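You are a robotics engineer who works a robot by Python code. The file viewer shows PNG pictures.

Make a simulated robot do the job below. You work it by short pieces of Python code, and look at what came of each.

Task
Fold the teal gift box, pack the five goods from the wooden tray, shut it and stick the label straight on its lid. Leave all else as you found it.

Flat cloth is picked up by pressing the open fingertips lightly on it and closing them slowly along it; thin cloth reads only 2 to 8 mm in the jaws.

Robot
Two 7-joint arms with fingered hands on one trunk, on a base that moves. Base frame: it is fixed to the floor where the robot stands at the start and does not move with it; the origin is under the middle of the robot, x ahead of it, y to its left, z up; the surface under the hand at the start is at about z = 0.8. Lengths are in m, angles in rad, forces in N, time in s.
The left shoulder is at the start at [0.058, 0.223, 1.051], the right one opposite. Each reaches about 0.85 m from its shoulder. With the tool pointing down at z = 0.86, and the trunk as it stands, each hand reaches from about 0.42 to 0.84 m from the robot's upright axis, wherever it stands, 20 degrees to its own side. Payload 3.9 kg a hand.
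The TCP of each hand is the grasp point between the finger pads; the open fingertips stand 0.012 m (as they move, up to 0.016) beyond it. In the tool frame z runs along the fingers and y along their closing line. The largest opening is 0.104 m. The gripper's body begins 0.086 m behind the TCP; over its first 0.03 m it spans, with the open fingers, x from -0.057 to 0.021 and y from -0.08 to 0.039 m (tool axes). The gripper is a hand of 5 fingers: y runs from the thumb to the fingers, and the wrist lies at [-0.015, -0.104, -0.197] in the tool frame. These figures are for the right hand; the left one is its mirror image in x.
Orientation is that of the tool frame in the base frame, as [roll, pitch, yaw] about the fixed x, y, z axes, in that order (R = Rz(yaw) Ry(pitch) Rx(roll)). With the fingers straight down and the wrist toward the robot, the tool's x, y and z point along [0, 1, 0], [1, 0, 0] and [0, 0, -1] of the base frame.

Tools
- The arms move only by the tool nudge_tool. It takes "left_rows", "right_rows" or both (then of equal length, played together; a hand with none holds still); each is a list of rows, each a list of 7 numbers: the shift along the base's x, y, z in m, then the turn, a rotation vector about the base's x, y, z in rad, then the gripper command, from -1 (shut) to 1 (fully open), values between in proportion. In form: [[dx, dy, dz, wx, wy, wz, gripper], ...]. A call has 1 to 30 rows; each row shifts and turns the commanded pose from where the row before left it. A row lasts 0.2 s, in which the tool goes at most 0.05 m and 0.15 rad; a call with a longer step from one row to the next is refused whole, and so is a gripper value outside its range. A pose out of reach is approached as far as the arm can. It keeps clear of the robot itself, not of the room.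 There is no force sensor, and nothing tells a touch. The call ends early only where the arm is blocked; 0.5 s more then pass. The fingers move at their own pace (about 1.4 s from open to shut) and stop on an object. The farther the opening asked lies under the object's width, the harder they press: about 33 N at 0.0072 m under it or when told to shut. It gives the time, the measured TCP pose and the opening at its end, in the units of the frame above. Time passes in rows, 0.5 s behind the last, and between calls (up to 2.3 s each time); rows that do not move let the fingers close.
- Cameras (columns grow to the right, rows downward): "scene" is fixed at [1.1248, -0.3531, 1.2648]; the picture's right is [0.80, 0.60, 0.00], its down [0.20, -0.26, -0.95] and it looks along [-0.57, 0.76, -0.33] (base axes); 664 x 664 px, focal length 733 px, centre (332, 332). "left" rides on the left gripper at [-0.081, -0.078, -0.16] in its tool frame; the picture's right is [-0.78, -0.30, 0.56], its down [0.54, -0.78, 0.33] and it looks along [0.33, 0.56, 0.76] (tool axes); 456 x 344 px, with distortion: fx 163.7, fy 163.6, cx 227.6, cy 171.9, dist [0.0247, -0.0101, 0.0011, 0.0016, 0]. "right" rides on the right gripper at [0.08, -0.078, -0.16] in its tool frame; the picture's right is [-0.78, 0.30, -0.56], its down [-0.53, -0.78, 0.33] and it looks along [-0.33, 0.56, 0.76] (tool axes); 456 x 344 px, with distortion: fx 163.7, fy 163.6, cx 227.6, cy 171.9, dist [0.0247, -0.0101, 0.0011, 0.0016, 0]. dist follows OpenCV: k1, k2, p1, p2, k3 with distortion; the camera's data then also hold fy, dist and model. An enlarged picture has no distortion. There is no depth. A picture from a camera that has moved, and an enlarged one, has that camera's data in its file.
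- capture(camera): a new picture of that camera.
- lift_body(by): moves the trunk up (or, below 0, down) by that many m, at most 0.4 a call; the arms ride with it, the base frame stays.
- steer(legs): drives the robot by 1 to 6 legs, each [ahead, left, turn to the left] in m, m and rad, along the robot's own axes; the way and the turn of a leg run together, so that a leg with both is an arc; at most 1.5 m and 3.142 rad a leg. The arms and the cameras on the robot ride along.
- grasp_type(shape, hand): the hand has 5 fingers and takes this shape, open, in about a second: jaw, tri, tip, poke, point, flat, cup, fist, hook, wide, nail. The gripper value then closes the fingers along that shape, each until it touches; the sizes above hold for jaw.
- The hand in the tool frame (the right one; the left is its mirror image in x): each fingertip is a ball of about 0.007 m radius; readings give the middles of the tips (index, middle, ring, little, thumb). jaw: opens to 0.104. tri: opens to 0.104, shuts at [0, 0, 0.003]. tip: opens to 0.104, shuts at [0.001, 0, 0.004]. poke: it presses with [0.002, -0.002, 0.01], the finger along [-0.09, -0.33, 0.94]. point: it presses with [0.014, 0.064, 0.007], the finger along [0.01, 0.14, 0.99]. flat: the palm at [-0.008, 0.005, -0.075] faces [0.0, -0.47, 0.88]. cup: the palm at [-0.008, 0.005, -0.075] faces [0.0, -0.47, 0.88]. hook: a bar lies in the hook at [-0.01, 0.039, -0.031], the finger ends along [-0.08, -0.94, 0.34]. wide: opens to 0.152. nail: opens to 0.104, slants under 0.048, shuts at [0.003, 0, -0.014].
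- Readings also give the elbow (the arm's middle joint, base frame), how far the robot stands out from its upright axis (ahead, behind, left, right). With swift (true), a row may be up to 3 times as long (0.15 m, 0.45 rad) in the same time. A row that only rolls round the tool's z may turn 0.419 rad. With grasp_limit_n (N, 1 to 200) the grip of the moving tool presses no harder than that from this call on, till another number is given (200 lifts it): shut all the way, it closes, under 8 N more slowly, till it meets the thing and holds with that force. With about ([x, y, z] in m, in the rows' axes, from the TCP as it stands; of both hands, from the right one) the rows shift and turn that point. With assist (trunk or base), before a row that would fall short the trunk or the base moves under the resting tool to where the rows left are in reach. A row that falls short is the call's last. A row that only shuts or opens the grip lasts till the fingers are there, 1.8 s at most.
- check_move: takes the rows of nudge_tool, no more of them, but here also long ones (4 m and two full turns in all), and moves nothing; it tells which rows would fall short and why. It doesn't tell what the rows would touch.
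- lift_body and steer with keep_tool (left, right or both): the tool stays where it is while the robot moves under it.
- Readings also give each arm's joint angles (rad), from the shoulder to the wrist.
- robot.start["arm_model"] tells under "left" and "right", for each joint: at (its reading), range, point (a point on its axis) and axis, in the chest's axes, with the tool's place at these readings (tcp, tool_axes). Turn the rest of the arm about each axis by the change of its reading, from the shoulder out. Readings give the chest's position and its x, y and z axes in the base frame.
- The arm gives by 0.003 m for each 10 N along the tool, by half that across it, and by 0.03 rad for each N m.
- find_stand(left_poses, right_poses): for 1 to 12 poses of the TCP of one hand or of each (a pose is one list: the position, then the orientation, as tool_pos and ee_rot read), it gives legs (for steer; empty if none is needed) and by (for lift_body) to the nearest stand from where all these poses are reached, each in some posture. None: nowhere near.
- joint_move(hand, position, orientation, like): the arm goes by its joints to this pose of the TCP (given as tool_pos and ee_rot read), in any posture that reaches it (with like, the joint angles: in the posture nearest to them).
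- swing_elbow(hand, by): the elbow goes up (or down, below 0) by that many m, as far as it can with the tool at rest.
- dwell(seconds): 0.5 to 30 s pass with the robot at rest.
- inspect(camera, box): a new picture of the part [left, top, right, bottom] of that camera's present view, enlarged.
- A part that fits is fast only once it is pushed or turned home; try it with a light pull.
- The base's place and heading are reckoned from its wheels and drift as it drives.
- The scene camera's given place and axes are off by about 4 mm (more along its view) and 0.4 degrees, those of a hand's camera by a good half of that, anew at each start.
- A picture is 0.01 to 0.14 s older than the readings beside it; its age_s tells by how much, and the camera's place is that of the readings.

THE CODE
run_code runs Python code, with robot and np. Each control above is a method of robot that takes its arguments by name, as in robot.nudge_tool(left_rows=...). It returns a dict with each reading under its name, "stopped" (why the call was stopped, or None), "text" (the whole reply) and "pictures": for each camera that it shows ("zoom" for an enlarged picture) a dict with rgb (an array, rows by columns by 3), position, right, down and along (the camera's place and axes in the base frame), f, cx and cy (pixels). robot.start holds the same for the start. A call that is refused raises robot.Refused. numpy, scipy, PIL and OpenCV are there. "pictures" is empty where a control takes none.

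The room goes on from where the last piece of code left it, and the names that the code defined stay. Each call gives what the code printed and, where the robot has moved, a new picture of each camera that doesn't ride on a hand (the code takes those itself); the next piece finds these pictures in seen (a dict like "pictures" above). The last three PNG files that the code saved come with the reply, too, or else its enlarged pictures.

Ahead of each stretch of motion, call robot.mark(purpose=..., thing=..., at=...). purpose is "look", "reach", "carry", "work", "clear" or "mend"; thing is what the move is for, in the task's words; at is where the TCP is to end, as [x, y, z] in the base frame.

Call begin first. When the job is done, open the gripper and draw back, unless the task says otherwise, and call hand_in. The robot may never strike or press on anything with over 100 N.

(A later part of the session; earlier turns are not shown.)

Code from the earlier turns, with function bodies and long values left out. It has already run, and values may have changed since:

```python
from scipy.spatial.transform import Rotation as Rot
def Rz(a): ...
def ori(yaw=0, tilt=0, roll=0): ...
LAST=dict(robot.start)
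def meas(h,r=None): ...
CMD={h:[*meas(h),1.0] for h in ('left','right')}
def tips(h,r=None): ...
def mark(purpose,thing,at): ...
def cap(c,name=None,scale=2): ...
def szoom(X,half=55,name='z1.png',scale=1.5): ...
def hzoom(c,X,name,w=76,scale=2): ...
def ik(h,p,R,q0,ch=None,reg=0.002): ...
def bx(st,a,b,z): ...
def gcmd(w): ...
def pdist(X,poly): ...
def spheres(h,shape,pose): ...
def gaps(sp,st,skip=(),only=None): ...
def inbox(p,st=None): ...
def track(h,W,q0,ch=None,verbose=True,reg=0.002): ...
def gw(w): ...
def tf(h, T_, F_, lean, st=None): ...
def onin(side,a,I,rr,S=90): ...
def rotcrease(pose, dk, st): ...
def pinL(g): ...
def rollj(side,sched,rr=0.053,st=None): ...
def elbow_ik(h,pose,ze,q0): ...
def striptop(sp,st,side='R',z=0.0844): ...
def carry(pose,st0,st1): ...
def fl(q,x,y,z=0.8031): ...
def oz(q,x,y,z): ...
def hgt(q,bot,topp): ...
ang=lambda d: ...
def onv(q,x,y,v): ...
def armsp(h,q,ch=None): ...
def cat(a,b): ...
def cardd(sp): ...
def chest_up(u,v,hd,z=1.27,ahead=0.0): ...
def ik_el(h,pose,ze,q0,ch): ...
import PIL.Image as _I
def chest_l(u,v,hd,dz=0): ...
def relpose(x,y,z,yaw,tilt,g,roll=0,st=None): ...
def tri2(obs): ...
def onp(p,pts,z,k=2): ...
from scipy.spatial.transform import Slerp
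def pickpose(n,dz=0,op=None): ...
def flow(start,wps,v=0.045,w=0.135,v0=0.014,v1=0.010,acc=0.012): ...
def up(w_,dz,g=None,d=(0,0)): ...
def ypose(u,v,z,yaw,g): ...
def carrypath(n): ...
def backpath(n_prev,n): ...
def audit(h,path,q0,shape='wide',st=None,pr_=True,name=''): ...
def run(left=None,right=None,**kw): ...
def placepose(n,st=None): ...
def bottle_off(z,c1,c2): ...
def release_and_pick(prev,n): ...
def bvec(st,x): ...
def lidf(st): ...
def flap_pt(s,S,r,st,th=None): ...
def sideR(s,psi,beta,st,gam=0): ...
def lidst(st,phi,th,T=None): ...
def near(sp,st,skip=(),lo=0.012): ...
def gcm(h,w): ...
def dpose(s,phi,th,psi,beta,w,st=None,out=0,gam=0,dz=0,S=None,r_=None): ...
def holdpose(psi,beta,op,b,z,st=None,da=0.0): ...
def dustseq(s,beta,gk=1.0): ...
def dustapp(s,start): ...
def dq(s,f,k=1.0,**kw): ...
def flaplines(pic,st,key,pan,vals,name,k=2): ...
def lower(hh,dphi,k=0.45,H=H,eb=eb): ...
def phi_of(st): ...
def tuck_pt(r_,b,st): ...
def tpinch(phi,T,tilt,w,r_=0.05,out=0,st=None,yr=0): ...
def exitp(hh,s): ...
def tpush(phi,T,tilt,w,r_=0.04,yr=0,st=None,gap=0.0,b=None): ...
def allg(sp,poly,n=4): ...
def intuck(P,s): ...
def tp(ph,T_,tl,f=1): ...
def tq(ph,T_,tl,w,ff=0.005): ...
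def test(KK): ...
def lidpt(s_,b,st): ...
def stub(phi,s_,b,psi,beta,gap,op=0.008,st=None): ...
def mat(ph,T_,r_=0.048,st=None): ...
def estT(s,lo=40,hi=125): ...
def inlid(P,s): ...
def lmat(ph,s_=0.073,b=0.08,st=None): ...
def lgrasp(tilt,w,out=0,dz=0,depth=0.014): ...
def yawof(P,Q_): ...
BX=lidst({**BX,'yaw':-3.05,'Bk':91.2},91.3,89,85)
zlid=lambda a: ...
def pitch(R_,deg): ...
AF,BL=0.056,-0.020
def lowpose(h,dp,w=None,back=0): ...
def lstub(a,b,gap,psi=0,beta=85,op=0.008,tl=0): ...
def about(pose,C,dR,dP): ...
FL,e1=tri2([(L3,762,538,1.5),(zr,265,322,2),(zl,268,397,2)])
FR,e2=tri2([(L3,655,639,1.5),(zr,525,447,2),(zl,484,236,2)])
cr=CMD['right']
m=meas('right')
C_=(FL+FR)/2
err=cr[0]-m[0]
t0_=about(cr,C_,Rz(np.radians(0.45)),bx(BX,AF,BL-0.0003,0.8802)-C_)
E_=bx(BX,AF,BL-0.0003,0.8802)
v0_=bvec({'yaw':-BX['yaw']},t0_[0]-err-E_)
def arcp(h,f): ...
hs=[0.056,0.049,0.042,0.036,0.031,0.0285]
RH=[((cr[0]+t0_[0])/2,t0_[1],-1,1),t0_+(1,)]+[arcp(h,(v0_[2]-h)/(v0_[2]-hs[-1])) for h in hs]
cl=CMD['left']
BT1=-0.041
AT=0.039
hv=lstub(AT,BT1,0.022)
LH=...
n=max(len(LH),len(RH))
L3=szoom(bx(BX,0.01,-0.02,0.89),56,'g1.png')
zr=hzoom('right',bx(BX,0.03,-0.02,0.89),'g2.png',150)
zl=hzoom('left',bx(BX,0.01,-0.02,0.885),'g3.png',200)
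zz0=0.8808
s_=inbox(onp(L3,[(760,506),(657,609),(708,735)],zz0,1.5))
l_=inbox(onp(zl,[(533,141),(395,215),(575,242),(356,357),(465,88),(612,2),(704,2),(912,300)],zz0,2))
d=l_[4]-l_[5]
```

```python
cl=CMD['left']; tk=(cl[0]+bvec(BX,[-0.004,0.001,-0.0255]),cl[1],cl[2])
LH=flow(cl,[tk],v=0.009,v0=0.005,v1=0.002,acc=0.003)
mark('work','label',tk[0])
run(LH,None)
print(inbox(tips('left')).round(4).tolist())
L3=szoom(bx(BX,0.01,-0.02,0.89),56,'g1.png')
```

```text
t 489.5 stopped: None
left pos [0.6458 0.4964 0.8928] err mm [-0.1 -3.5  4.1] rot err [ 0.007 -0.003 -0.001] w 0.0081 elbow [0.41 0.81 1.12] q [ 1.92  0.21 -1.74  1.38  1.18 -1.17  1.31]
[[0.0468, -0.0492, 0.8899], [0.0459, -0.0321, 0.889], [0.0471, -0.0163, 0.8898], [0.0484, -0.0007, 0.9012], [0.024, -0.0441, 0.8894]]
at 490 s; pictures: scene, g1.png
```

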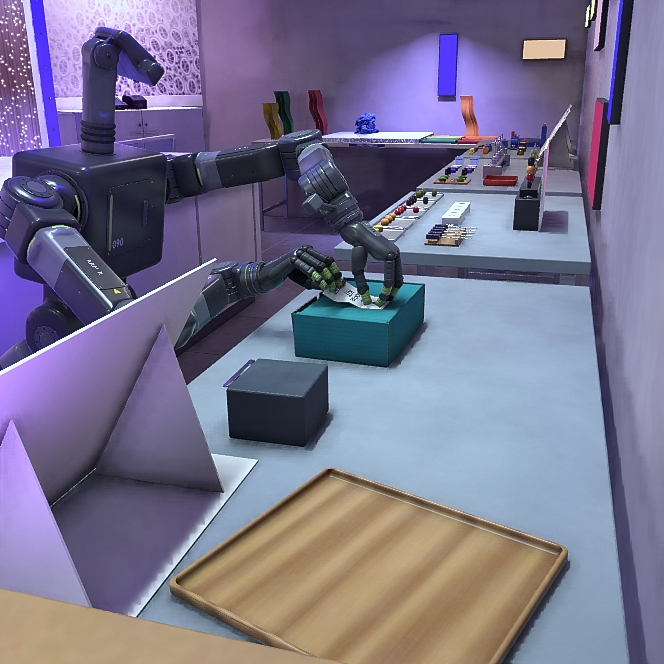

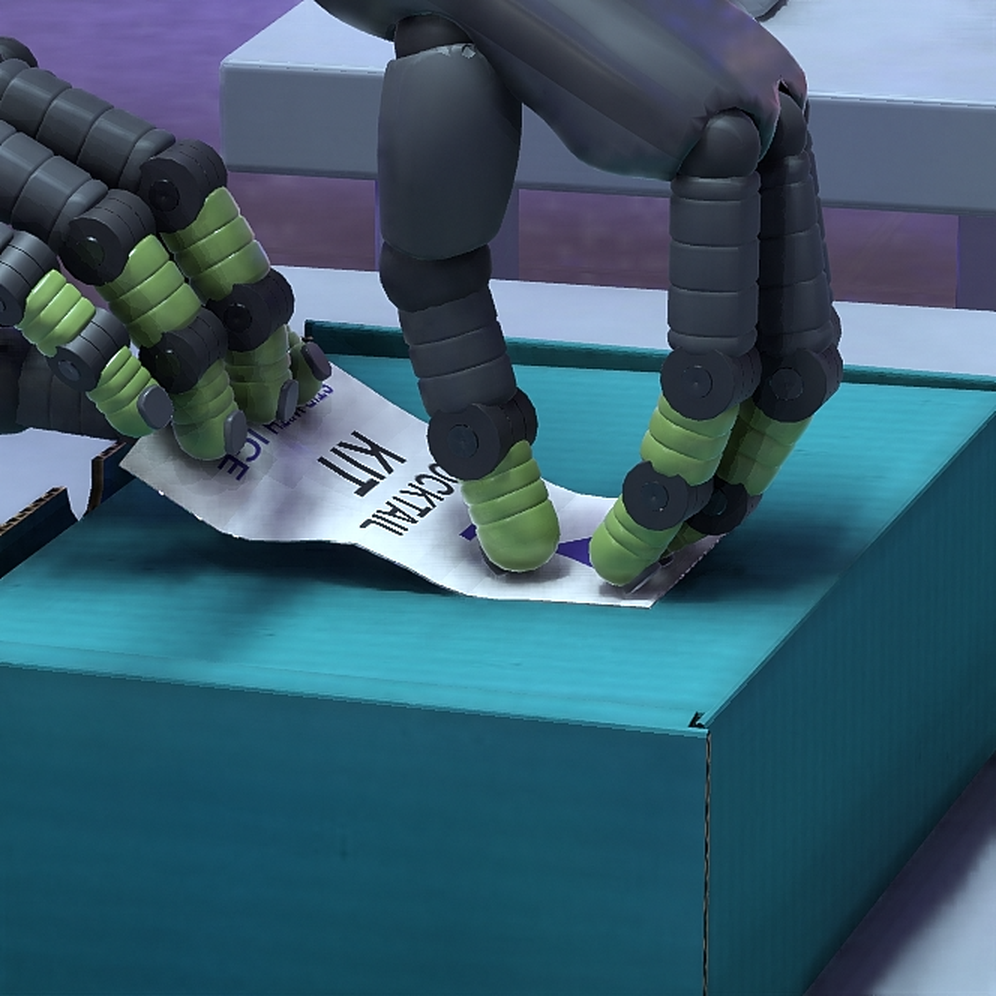

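```python
cr=CMD['right']; o=lambda da,dz,w,db=0:(cr[0]+bvec(BX,[da,db,dz]),cr[1],gcmd(w))
RH=[o(0,0.001,0.008)+(1,),o(-0.001,0.003,0.016)+(1,),o(-0.003,0.004,0.018)+(1,)]
RH+=flow(RH[-1][:3],[o(-0.03,0.005,0.02),o(-0.075,0.008,0.026,-0.005),o(-0.108,0.008,0.03,-0.012)],v=0.022,v0=0.005,v1=0.008,acc=0.004)
qR=np.array(LAST['right_joint angles']); Q=track('right',RH,qR,verbose=False)
print([ (round(min(v_[0] for k,v_ in gaps(cat(spheres('right','jaw',w_),armsp('right',q_)),BX).items() if k!='base')*1000)) for w_,q_ in zip(RH,Q)],Q[-1].round(2))
mark('clear','label',RH[-1][0])
run(None,RH)
L3=szoom(bx(BX,-0.01,-0.02,0.89),56,'g1.png'); zl=hzoom('left',bx(BX,-0.01,-0.02,0.885),'g3.png',230)
```

```text
[7, 6, 6, 5, 4, 7, 10, 24, 29, 29, 28] [ 1.08  0.34 -1.66  2.32 -0.95 -1.88  1.3 ]
t 492.2 stopped: None
right pos [0.4584 0.5186 0.915 ] err mm [-0.8  0.6 -2.1] rot err [ 0.006  0.002 -0.003] w 0.0299 elbow [0.28 0.23 0.82] q [ 0.87  0.34 -1.48  2.31 -1.05 -1.7   1.21]
at 493 s; pictures: scene, g1.png, g3.png
```

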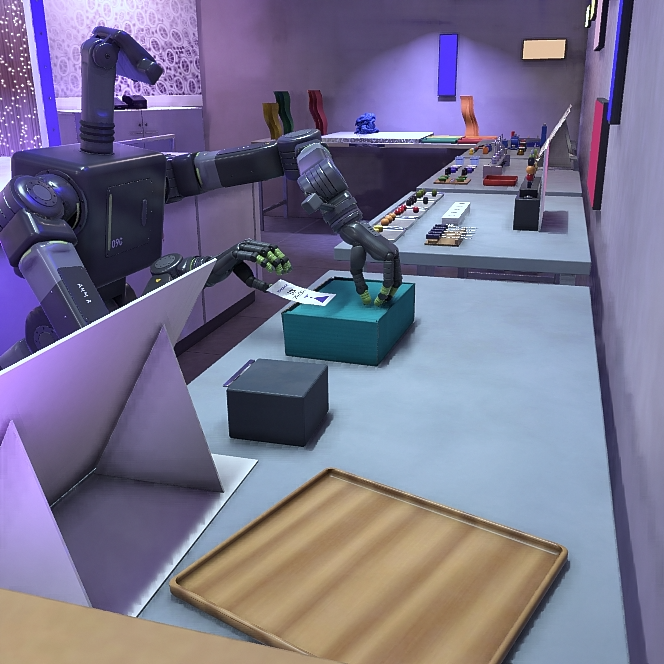

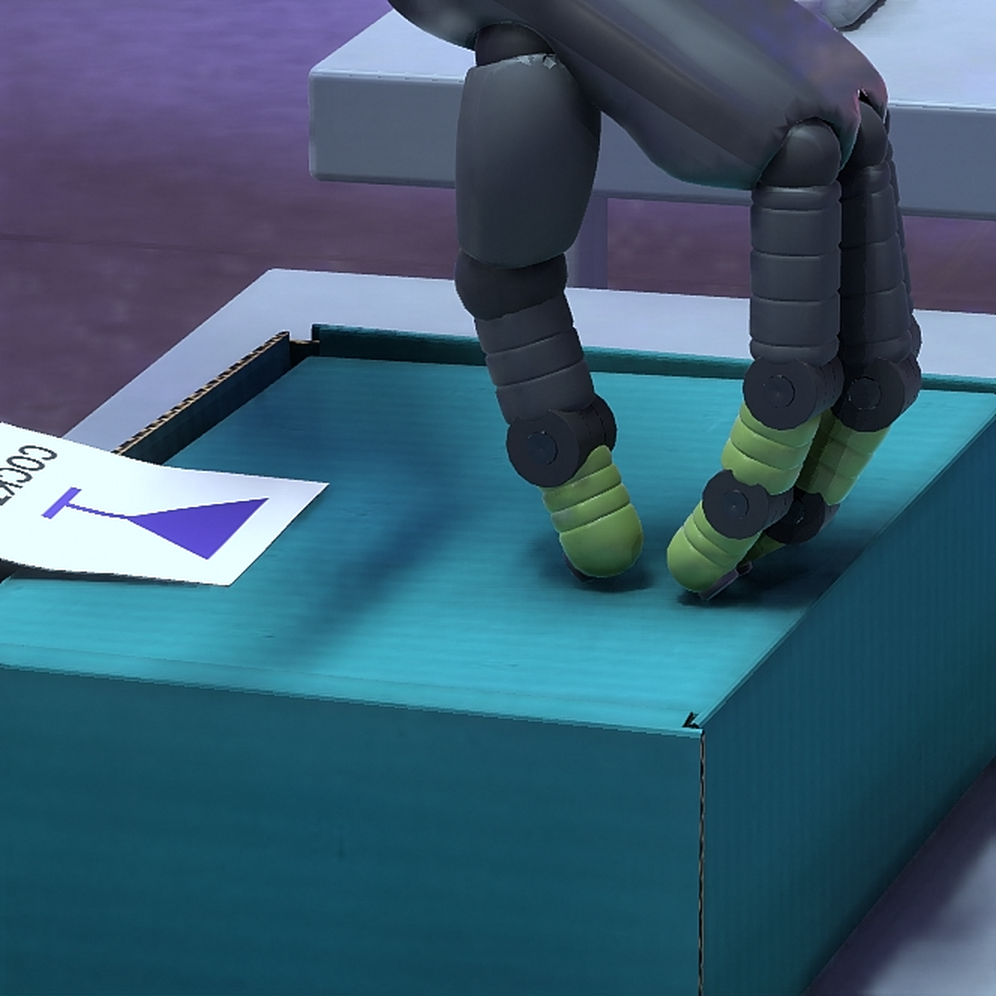

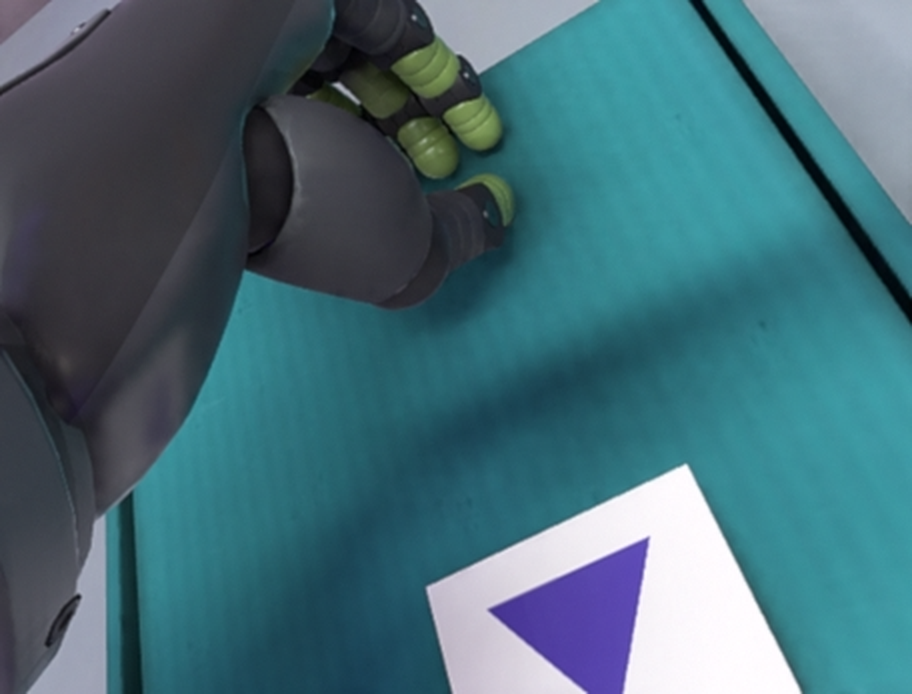

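```python
print(inbox(tips('right')).round(4).tolist()); print(inbox(tips('left')).round(4).tolist())
L4=szoom(tips('right')[4]+[0.04,0,0],48,'g1.png'); zr=hzoom('right',tips('right')[4]+[0.02,0,0.0],'g2.png',130); zl=hzoom('left',tips('right')[4]+[0.04,0,0],'g3.png',200)
```

```text
[[-0.1405, -0.0261, 0.9333], [-0.1399, -0.0422, 0.9331], [-0.1436, -0.0603, 0.9355], [-0.1534, -0.0742, 0.942], [-0.1615, -0.0307, 0.8913]]
[[0.044, -0.0485, 0.89], [0.0432, -0.0318, 0.8885], [0.0453, -0.0151, 0.8892], [0.0467, 0.0004, 0.9006], [0.0228, -0.0428, 0.8897]]
at 493 s; pictures: g1.png, g2.png, g3.png
```

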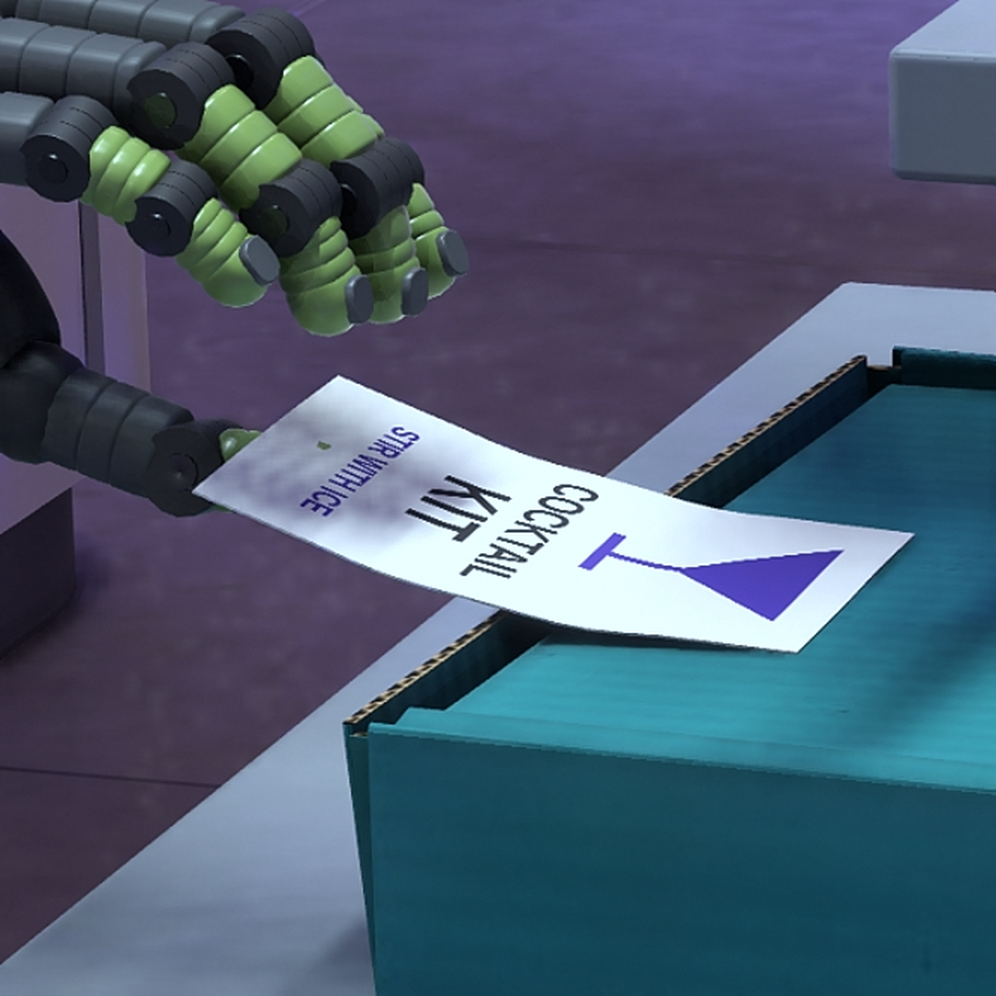

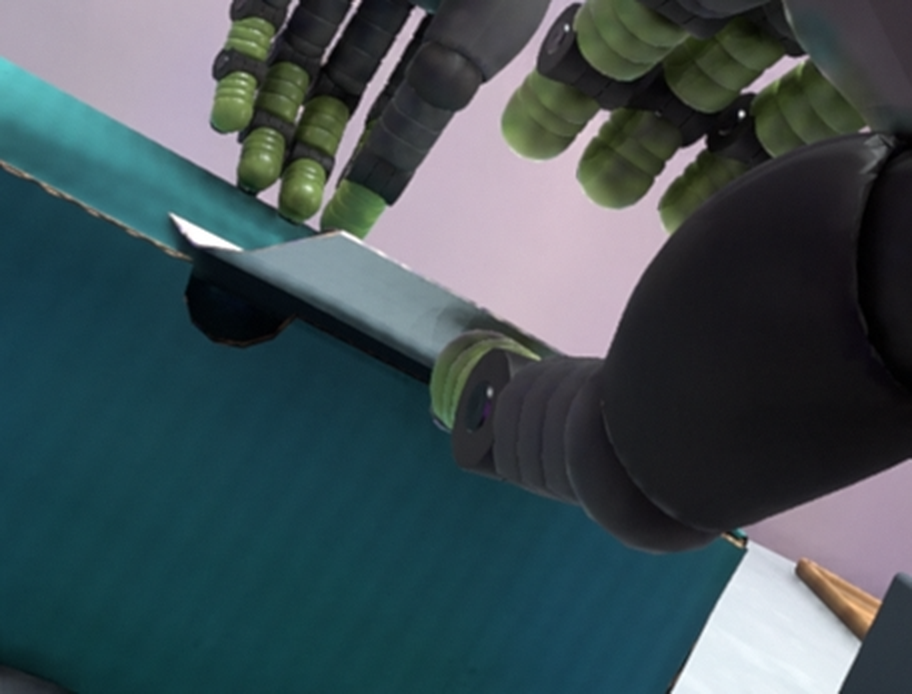

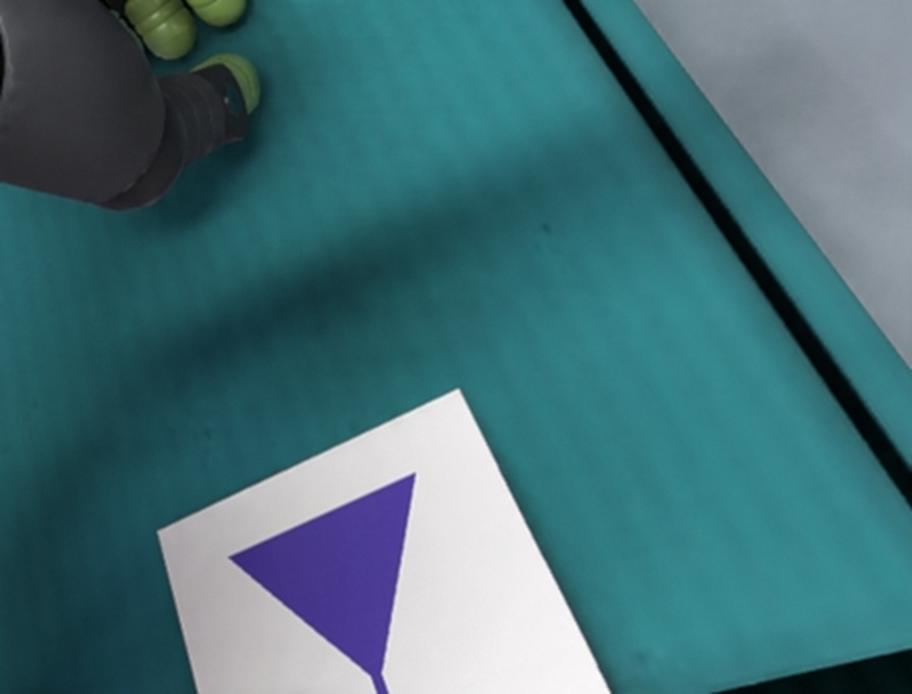

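```python
B1_=szoom(bx(BX,0.0,0.0,0.87),64,'g1.png'); za=hzoom('left',bx(BX,0.04,-0.115,0.88),'g2.png',110); pl=cap('left'); _I.fromarray(pl['rgb']).resize((912,688),_I.LANCZOS).save('g3.png')
FL=tri2([(L4,915,534,1.5),(zr,168,211,2),(zl,157,531,2)]); FR=tri2([(L4,799,653,1.5),(zl,459,388,2)]); NL=tri2([(L4,338,375,1.5),(zr,341,230,2)])
print([(inbox(a).tolist(),round(b,4)) for a,b in (FL,FR,NL)])
print(inbox(onp(L4,[(915,534),(799,653)],0.879,1.5)).tolist(),inbox(onp(zl,[(157,531),(459,388)],0.879,2)).tolist())
```

```text
[([-0.0565, 0.0128, 0.8785], np.float64(0.0013)), ([-0.0508, -0.0643, 0.8786], np.float64(0.0004)), ([-0.1687, 0.0055, 0.9009], np.float64(0.0007))]
[[-0.0568, 0.0112, 0.879], [-0.0507, -0.0656, 0.879]] [[-0.0559, 0.0111, 0.879], [-0.0504, -0.0643, 0.879]]
at 493 s; pictures: g1.png, g2.png, g3.png
```

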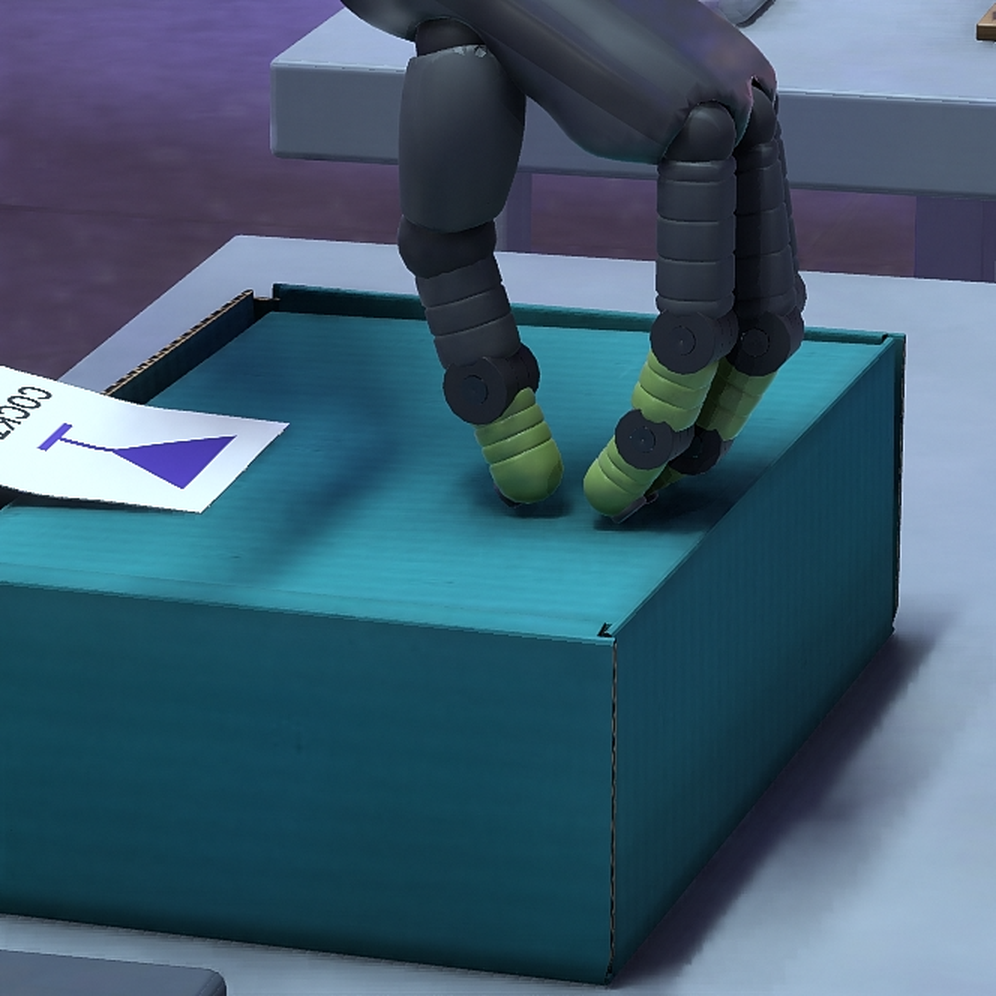

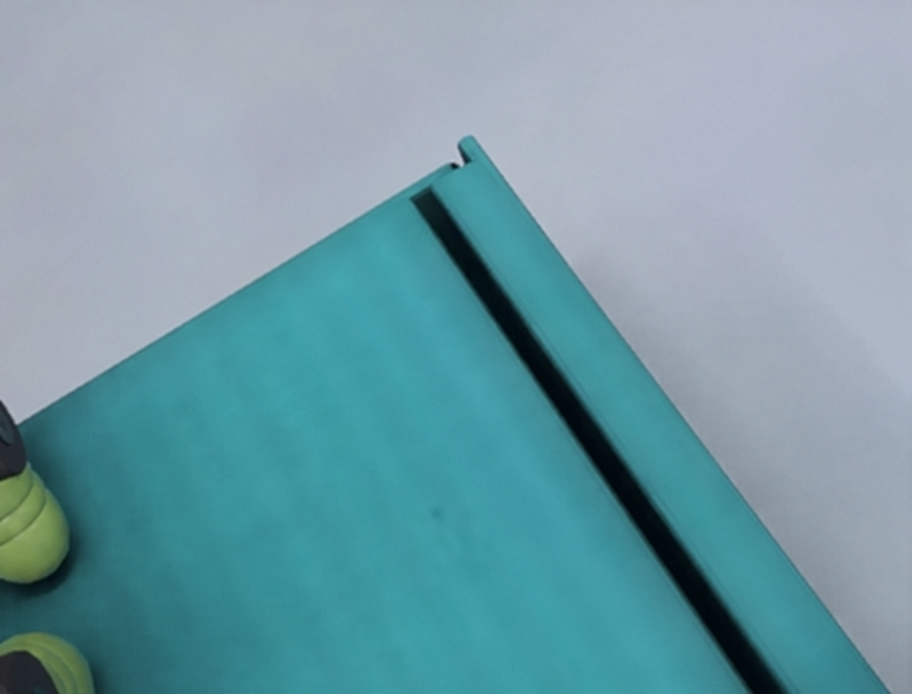

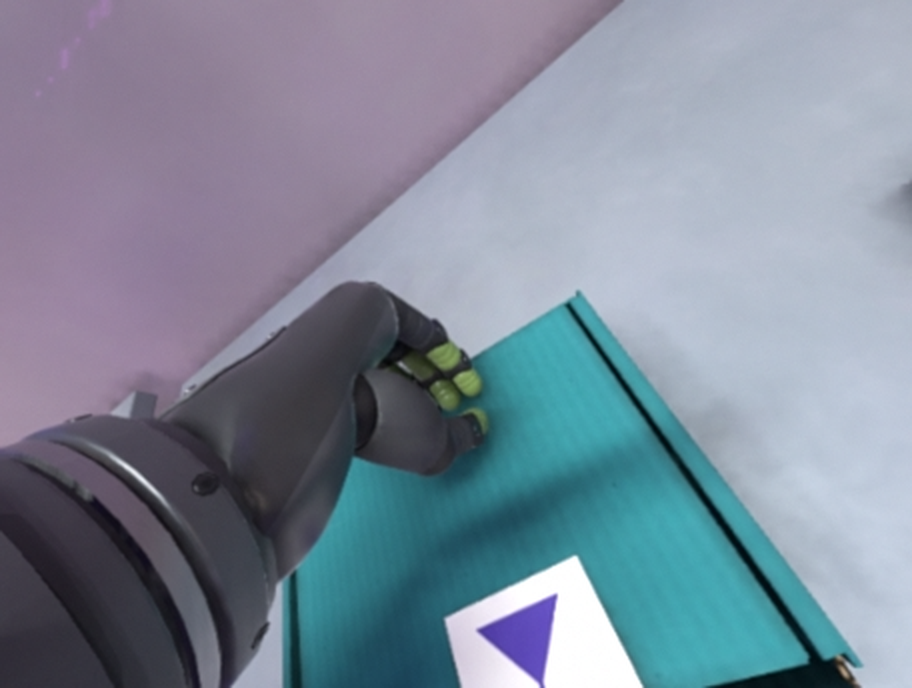

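```python
P_=onp(B1_,[(614,637),(905,334)],0.8825,1.5); pf=onp(B1_,[(270,312)],0.8767,1.5); print(inbox(P_).tolist(),inbox(pf).tolist()); X,e=tri2([(B1_,614,637,1.5),(za,472,135,2)]); print(inbox(X),round(e,4))
print(inbox(onp(za,[(452,163),(20,426),(411,200),(752,693)],0.881,2)).tolist())
Pb=inbox(P_); dyaw=np.degrees(np.arctan2(-(Pb[1,0]-Pb[0,0]),Pb[1,1]-Pb[0,1]))-np.degrees(np.arctan2(0.0002,0.2639)); cen=Pb.mean(0)[:2]-[0.0869,0.00035]; print(dyaw,cen)
```

```text
[[0.0682, -0.1311, 0.8825], [0.0672, 0.1312, 0.8825]] [[-0.0999, 0.1163, 0.8767]]
[ 0.0681 -0.1318  0.8825] 0.0004
[[0.0663, -0.1278, 0.881], [0.0656, -0.0535, 0.881], [0.0645, -0.1204, 0.881], [-0.0132, -0.1209, 0.881]]
0.17501267231841583 [-0.0192 -0.0003]
at 493 s; pictures: none, as the robot has not moved
```

```python
c_=bx(BX,-0.0188,-0.0003,0); BX={**BX,'u':c_[0],'v':c_[1],'yaw':-2.85}
def rthumb(a,z,tilt,w,b=-0.019,yr=0):
    R_=ori(BX['yaw']+yr,tilt); return (bx(BX,a,b,z)-R_@np.array([0,-0.008-w/2,0.003]),R_,gcmd(w))
def hh_(l,r_,ql=None,qr=None):
    A_=spheres('left','wide',l); B_=spheres('right','jaw',r_)
    if ql is not None: A_=cat(A_,armsp('left',ql)); B_=cat(B_,armsp('right',qr))
    D=np.linalg.norm(A_[1][:,None]-B_[1][None],axis=2)-A_[2][:,None]-B_[2][None]; i,j=np.unravel_index(D.argmin(),D.shape); return round(D.min()*1000),str(A_[0][i]),str(B_[0][j])
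def ikq(h,w_,q,n=8):
    for _ in range(n): q,e=ik(h,w_[0],w_[1],q,None,0.002)
    return q,e
qL=np.array(LAST['left_joint angles']); qR=np.array(LAST['right_joint angles'])
RP={}
q=qR
for tl in (65,50,40,30,20,10):
    w_=rthumb(-0.047,0.894,tl,0.012); q,e=ikq('right',w_,q); RP[tl]=(w_,q); print(tl,q.round(2),round(e,3),near(spheres('right','jaw',w_),BX,lo=0.02))
q=qL
for psi,beta in [(0,85),(-30,85),(-45,85),(-60,85),(-60,75),(-75,85)]:
    l=lstub(0.034,-0.025,0,psi,beta); q,e=ikq('left',l,q); print(psi,beta,q.round(2),round(e,3),[hh_(l,RP[t][0],q,RP[t][1]) for t in (50,40,30,20)])
```

```text
65 [ 0.96  0.33 -1.37  2.05 -0.89 -1.52  1.34] 0.0 {'front': (4, 'th'), 'lid': (4, 'th'), 'tuck': (5, 'th')}
50 [ 1.01  0.29 -1.24  2.11 -0.55 -1.61  1.18] 0.0 {'front': (14, 'th'), 'lid': (7, 'tt'), 'tuck': (12, 'th')}
40 [ 1.04  0.25 -1.14  2.1  -0.33 -1.69  1.09] 0.0 {'front': (19, 'th'), 'lid': (7, 'tt'), 'tuck': (17, 'th')}
30 [ 1.07  0.2  -1.03  2.06 -0.13 -1.77  1.02] 0.0 {'lid': (7, 'tt')}
20 [ 1.11  0.15 -0.93  1.99  0.05 -1.85  0.96] 0.0 {'lid': (7, 'tt')}
10 [ 1.14  0.1  -0.84  1.89  0.19 -1.92  0.9 ] 0.0 {'lid': (7, 'tt')}
0 85 [ 1.93  0.28 -1.75  1.5   1.16 -1.18  1.36] 0.0 [(14, 'th', 'f1'), (9, 'th', 'f1'), (1, 'flange', 'palm'), (-9, 'flange', 'palm')]
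-30 85 [ 1.84  0.38 -1.64  1.44  1.38 -0.97  0.64] 0.0 [(23, 'th', 't0'), (19, 'th', 'f0'), (14, 'th', 'f0'), (8, 'thenar', 'f0')]
-45 85 [ 1.78  0.38 -1.55  1.34  1.57 -0.97  0.21] 0.0 [(29, 'th', 't0'), (25, 'th', 'f0'), (20, 'th', 'f0'), (15, 'thenar', 'f0')]
-60 85 [ 1.72  0.34 -1.45  1.2   1.74 -1.06 -0.21] 0.0 [(35, 'th', 't0'), (32, 'th', 't0'), (28, 'th', 'f0'), (23, 'th', 'f0')]
-60 75 [ 1.68  0.3  -1.38  1.04  1.88 -1.16 -0.3 ] 0.0 [(38, 'th', 't0'), (35, 'th', 't0'), (32, 'th', 'f0'), (27, 'th', 'f0')]
-75 85 [ 1.69  0.26 -1.37  1.02  1.86 -1.21 -0.59] 0.0 [(42, 'th', 't0'), (39, 'th', 't0'), (35, 'th', 'f0'), (30, 'th', 'f0')]
at 493 s; pictures: none, as the robot has not moved
```

```python
cr=CMD['right']; cl=CMD['left']
RH=[(cr[0]+[0.0,0,-0.002],cr[1],gcmd(0.016),1),(cr[0]+[0.0,0,-0.003],cr[1],gcmd(0.004),1),(cr[0]+[0.0,0,-0.003],cr[1],-1,1)]
LHOV=(bx(BX,0.046,-0.012,0.945),sideR(1,-45,85,BX),cl[2])
LH=flow(cl,[up(cl,0.018),LHOV],v=0.02,w=0.13,v0=0.005,v1=0.006,acc=0.005)
up1=(cr[0]+bvec(BX,[0.024,0.003,0.040]),pitch(cr[1],-4),-1)
RH=RH+[RH[-1]]*3+flow(RH[-1][:3],[up1],v=0.012,v0=0.005,v1=0.005,acc=0.004)
print(len(LH),len(RH),min(hh_(LH[min(i,len(LH)-1)],RH[min(i,len(RH)-1)])[0] for i in range(14)))
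mark('mend','label',up1[0])
run(LH,RH,grasp_limit_n=8)
print(inbox(tips('right')).round(4).tolist())
L4=szoom(tips('right')[4]+[0.045,0,-0.025],52,'g1.png'); zr=hzoom('right',tips('right')[4]+[0.04,0,-0.03],'g2.png',150)
```

```text
10 12 105
t 496.1 stopped: None
left pos [0.6378 0.525  0.9436] err mm [-1.8 -3.2 -1.4] rot err [ 0.008 -0.002  0.003] w 0.0103 elbow [0.4  0.86 1.1 ] q [ 1.88  0.37 -1.53  1.28  1.66 -1.05  0.16]
right pos [0.4835 0.5219 0.9563] err mm [ 0.2  2.1 -0.8] rot err [ 0.002  0.004 -0.006] w 0.0015 elbow [0.29 0.23 0.83] q [ 0.95  0.32 -1.41  2.3  -1.   -1.67  1.16]
[[-0.1076, -0.0199, 0.9547], [-0.1053, -0.0369, 0.9571], [-0.1086, -0.0535, 0.9556], [-0.1202, -0.0689, 0.9628], [-0.1124, -0.0249, 0.9453]]
at 496 s; pictures: scene, g1.png, g2.png
```

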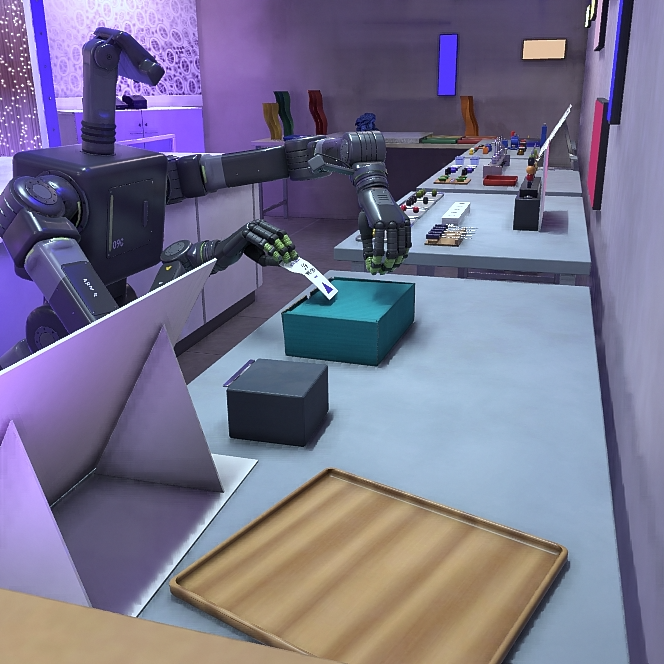

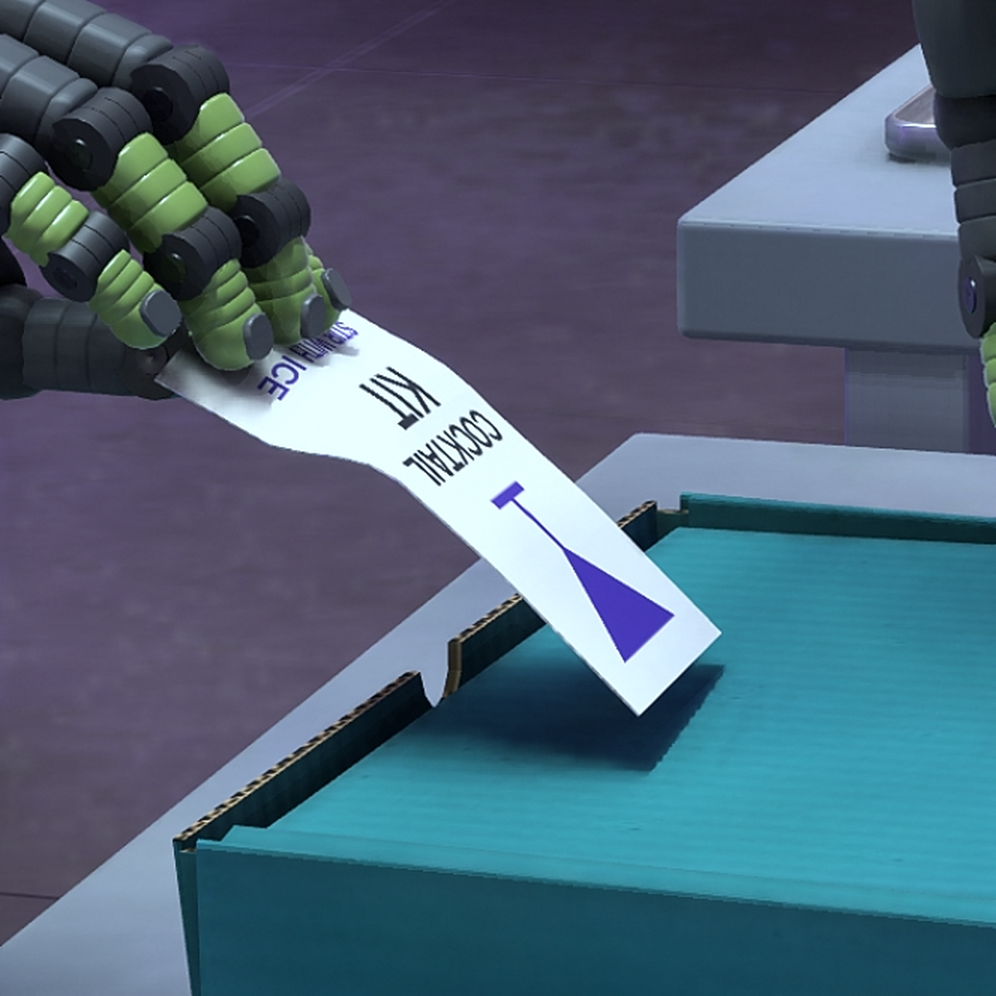

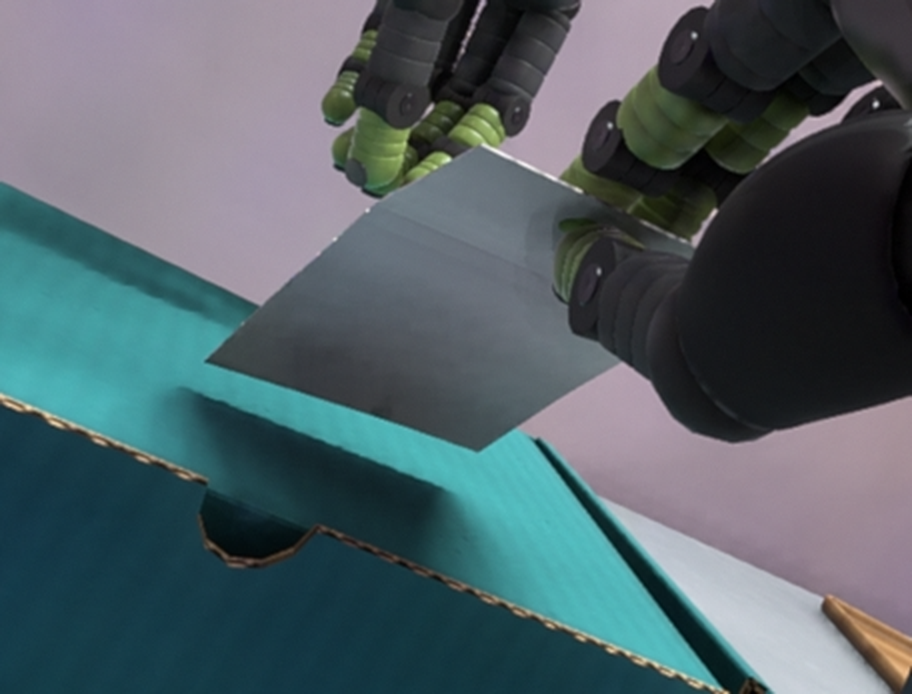

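```python
def edge(o1,o2):
    (A_,e1),(B_,e2)=tri2(o1),tri2(o2); a_,b_=inbox(A_),inbox(B_); d=a_-b_; yw=np.degrees(np.arctan2(-d[0],d[1])); rl=np.degrees(np.arcsin(d[2]/np.linalg.norm(d)))
    print(a_,b_,'mid',((a_+b_)/2).round(4),'yaw %.2f roll %.2f len %.4f'%(yw,rl,np.linalg.norm(d)),np.round([e1,e2],4)); return (A_+B_)/2,yw,rl
C_,yw,rl=edge([(L4,721,633,1.5),(zr,204,361,2)],[(L4,639,716,1.5),(zr,478,451,2)])
cr=CMD['right']; print(inbox(C_)-inbox(meas('right')[0]))
# only about half of the roll is corrected: the label's twist relaxed the other way last time
dR=Rot.from_rotvec(np.radians(-0.6*rl)*bvec(BX,[1,0,0])).as_matrix(); dR=dR@Rz(np.radians(-yw))
hov=about(cr,C_,dR,bx(BX,AF,BL,0.8885)-C_); print(inbox(hov[0]))
RH=flow(cr,[((cr[0]+hov[0])/2+[0,0,0.003],Slerp([0,1],Rot.from_matrix([cr[1],hov[1]]))(0.6).as_matrix(),-1),hov],v=0.018,v0=0.006,v1=0.004,acc=0.004)
print(hh_(CMD['left'],hov))
N,X,Rr_=spheres('left','wide',CMD['left']); E_=bx(BX,AF,BL,0.8885); yb=bvec(BX,[0,0.038,0]); K_=bx(BX,0.0,BL,0.938); print((pdist(X,np.array([E_+yb,E_-yb,K_-yb,K_+yb]))-Rr_).min())
```

```text
[-0.0353  0.0162  0.8848] [-0.0254 -0.0582  0.8897] mid [-0.0304 -0.021   0.8873] yaw 7.58 roll -3.74 len 0.0752 [0.0001 0.0004]
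[ 0.0793  0.005  -0.069 ]
[-0.0236 -0.0194  0.9584]
(33, 'th', 't0')
0.019289110198914095
at 496 s; pictures: none, as the robot has not moved
```

```python
dR=Rot.from_rotvec(np.radians(2.6)*bvec(BX,[1,0,0])).as_matrix()@Rz(np.radians(-7.0))
hov=about(cr,C_,dR,bx(BX,AF,BL,0.8875)-C_)
RH=flow(cr,[((cr[0]+hov[0])/2+[0,0,0.003],Slerp([0,1],Rot.from_matrix([cr[1],hov[1]]))(0.6).as_matrix(),-1),hov],v=0.018,v0=0.006,v1=0.004,acc=0.004)
mark('mend','label',hov[0])
run(None,RH)
L3=szoom(bx(BX,0.02,-0.02,0.90),52,'g1.png'); zr=hzoom('right',bx(BX,0.03,-0.02,0.90),'g2.png',150); zl=hzoom('left',bx(BX,0.02,-0.02,0.90),'g3.png',190)
```

```text
t 498.1 stopped: None
right pos [0.5711 0.5247 0.9561] err mm [ 1.5  1.7 -1.3] rot err [ 0.001 -0.002 -0.002] w 0.0008 elbow [0.32 0.26 0.85] q [ 1.01  0.24 -1.29  1.99 -0.92 -1.59  1.29]
at 498 s; pictures: scene, g1.png, g2.png, g3.png
```

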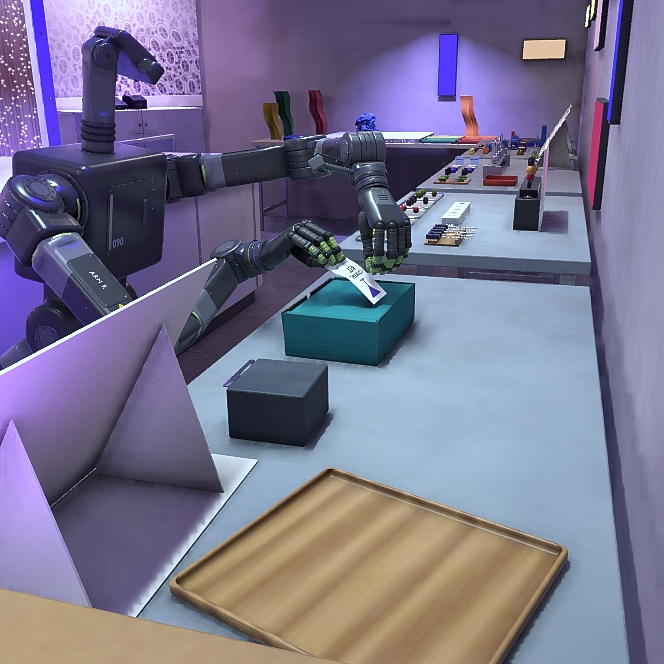

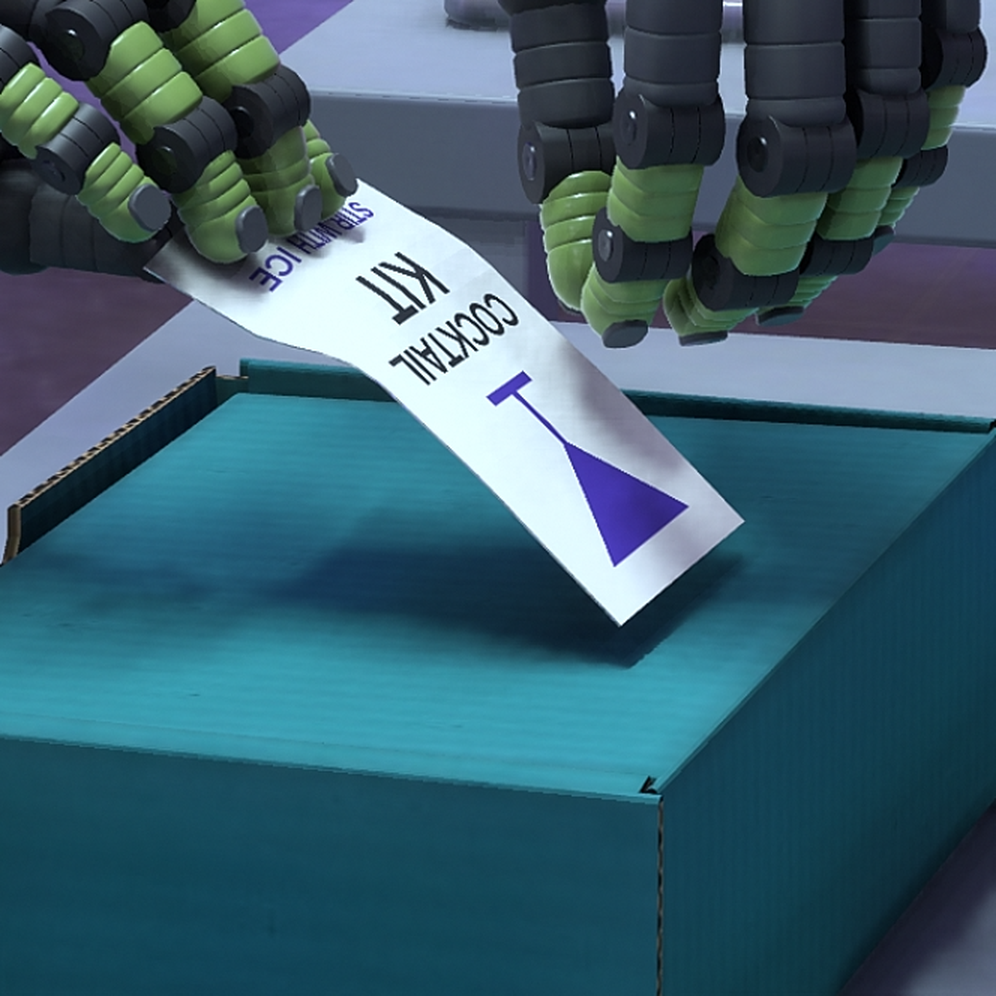

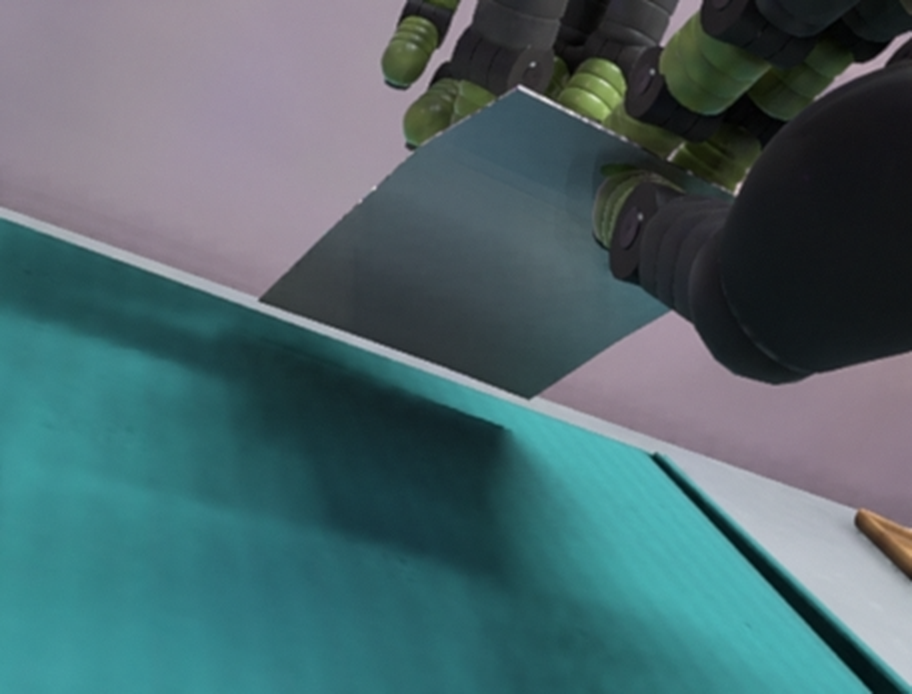

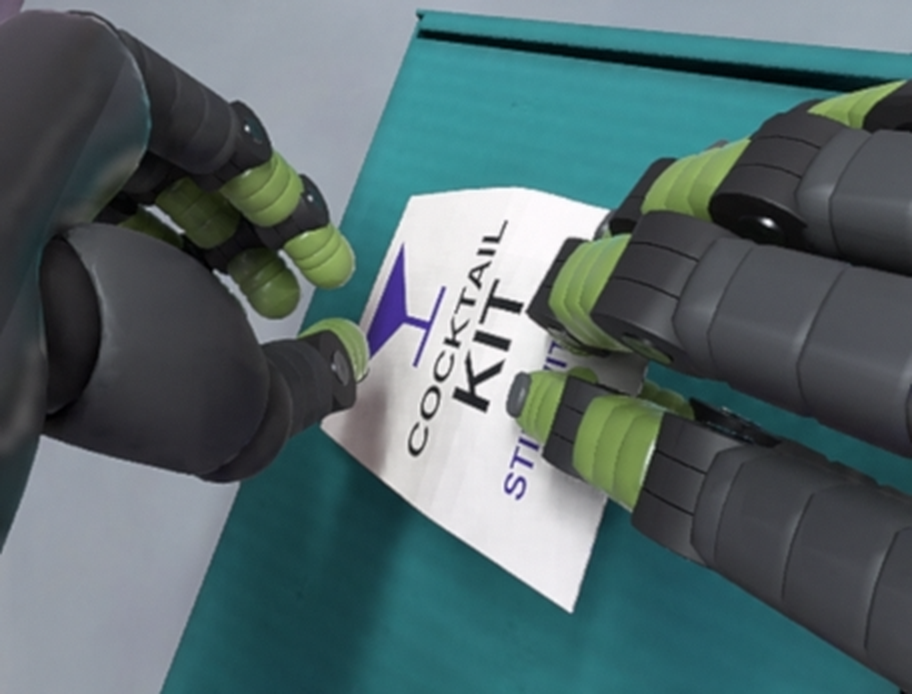

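```python
C_,yw,rl=edge([(L3,745,521,1.5),(zr,258,298,2),(zl,320,426,2)],[(L3,620,626,1.5),(zr,529,400,2),(zl,411,196,2)])
NL,e3=tri2([(zr,519,86,2),(zl,573,612,2)]); print(inbox(NL),inbox(meas('right')[0]),np.linalg.norm(C_-meas('right')[0]).round(4))
print('ref',inbox(tri2([(L3,660,795,1.5),(zl,419,11,2)])[0]))
```

```text
[0.0593 0.0165 0.8891] [ 0.0571 -0.059   0.8893] mid [ 0.0582 -0.0212  0.8892] yaw -1.67 roll -0.15 len 0.0755 [0.0018 0.0018]
[-0.032   0.0194  0.9551] [-0.0223 -0.0189  0.9561] 0.1047
ref [ 0.0847 -0.1297  0.8811]
at 498 s; pictures: none, as the robot has not moved
```

```python
cr=CMD['right']; m=meas('right'); err=cr[0]-m[0]; AF2=0.0563
E_=bx(BX,AF2,BL-0.0002,0.8802); t0_=about(cr,C_,Rz(np.radians(1.6)),E_-C_); tm_=about(cr,C_,Rz(np.radians(1.6)),E_-C_+[0,0,0.004]); th_=about(cr,C_,Rz(np.radians(0.9)),(E_-C_)*[0.6,0.6,0.2])
v0_=bvec({'yaw':-BX['yaw']},t0_[0]-err-E_); print(v0_.round(4))
def arcp(h,f):
    ch=np.hypot(v0_[0],v0_[2])+0.0008*f; return (E_+err+bvec(BX,[-np.sqrt(ch**2-h**2),v0_[1]*(1-0.5*f),h]),pitch(t0_[1],4*f),-1,1)
hs=[0.061,0.053,0.045,0.037,0.031,0.027]
RH=[th_+(1,),tm_+(1,),t0_+(1,)]+[arcp(h,(v0_[2]-h)/(v0_[2]-hs[-1])) for h in hs]
cl=CMD['left']; hv=lstub(0.031,-0.019,0.016,-45,85)
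LH=[tuple(cl[:3])+(1,)]*5+flow(cl,[hv],v=0.012,v0=0.006,v1=0.005,acc=0.004)
print(len(LH),len(RH),[hh_(LH[min(i,len(LH)-1)],RH[min(i,len(RH)-1)])[0] for i in range(10)],near(spheres('right','jaw',(RH[-1][0]-err,RH[-1][1],gcmd(0))),BX,lo=0.02))
mark('mend','label',RH[-1][0])
run(LH,RH)
print(inbox(tips('left')).round(4).tolist()); print(inbox(tips('right')).round(4).tolist())
L3=szoom(bx(BX,0.01,-0.02,0.89),52,'g1.png'); zl=hzoom('left',bx(BX,0.01,-0.02,0.885),'g3.png',200)
```

```text
[-0.0805  0.0001  0.0669]
10 9 [35, 36, 37, 42, 49, 51, 51, 48, 44, 41] {'front': (9, 'th'), 'lid': (6, 'th'), 'tuck': (9, 'th')}
t 500.6 stopped: None
left pos [0.6222 0.5197 0.9085] err mm [-2.2 -2.3  0.4] rot err [ 0.006 -0.001  0.002] w 0.0103 elbow [0.4  0.86 1.08] q [ 1.83  0.39 -1.56  1.38  1.58 -0.99  0.24]
right pos [0.5469 0.5249 0.9076] err mm [ 0.7  2.  -0.9] rot err [ 0.     0.002 -0.006] w 0.0008 elbow [0.29 0.25 0.82] q [ 0.92  0.27 -1.35  2.03 -0.95 -1.61  1.32]
[[0.0321, -0.0332, 0.9063], [0.0442, -0.0216, 0.9034], [0.0566, -0.0105, 0.9054], [0.0686, -0.0005, 0.9168], [0.0208, -0.0135, 0.9068]]
[[-0.0436, -0.0139, 0.9067], [-0.0431, -0.0311, 0.9077], [-0.0481, -0.0473, 0.9058], [-0.0606, -0.0618, 0.9132], [-0.0498, -0.0181, 0.8969]]
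at 501 s; pictures: scene, g1.png, g3.png
```

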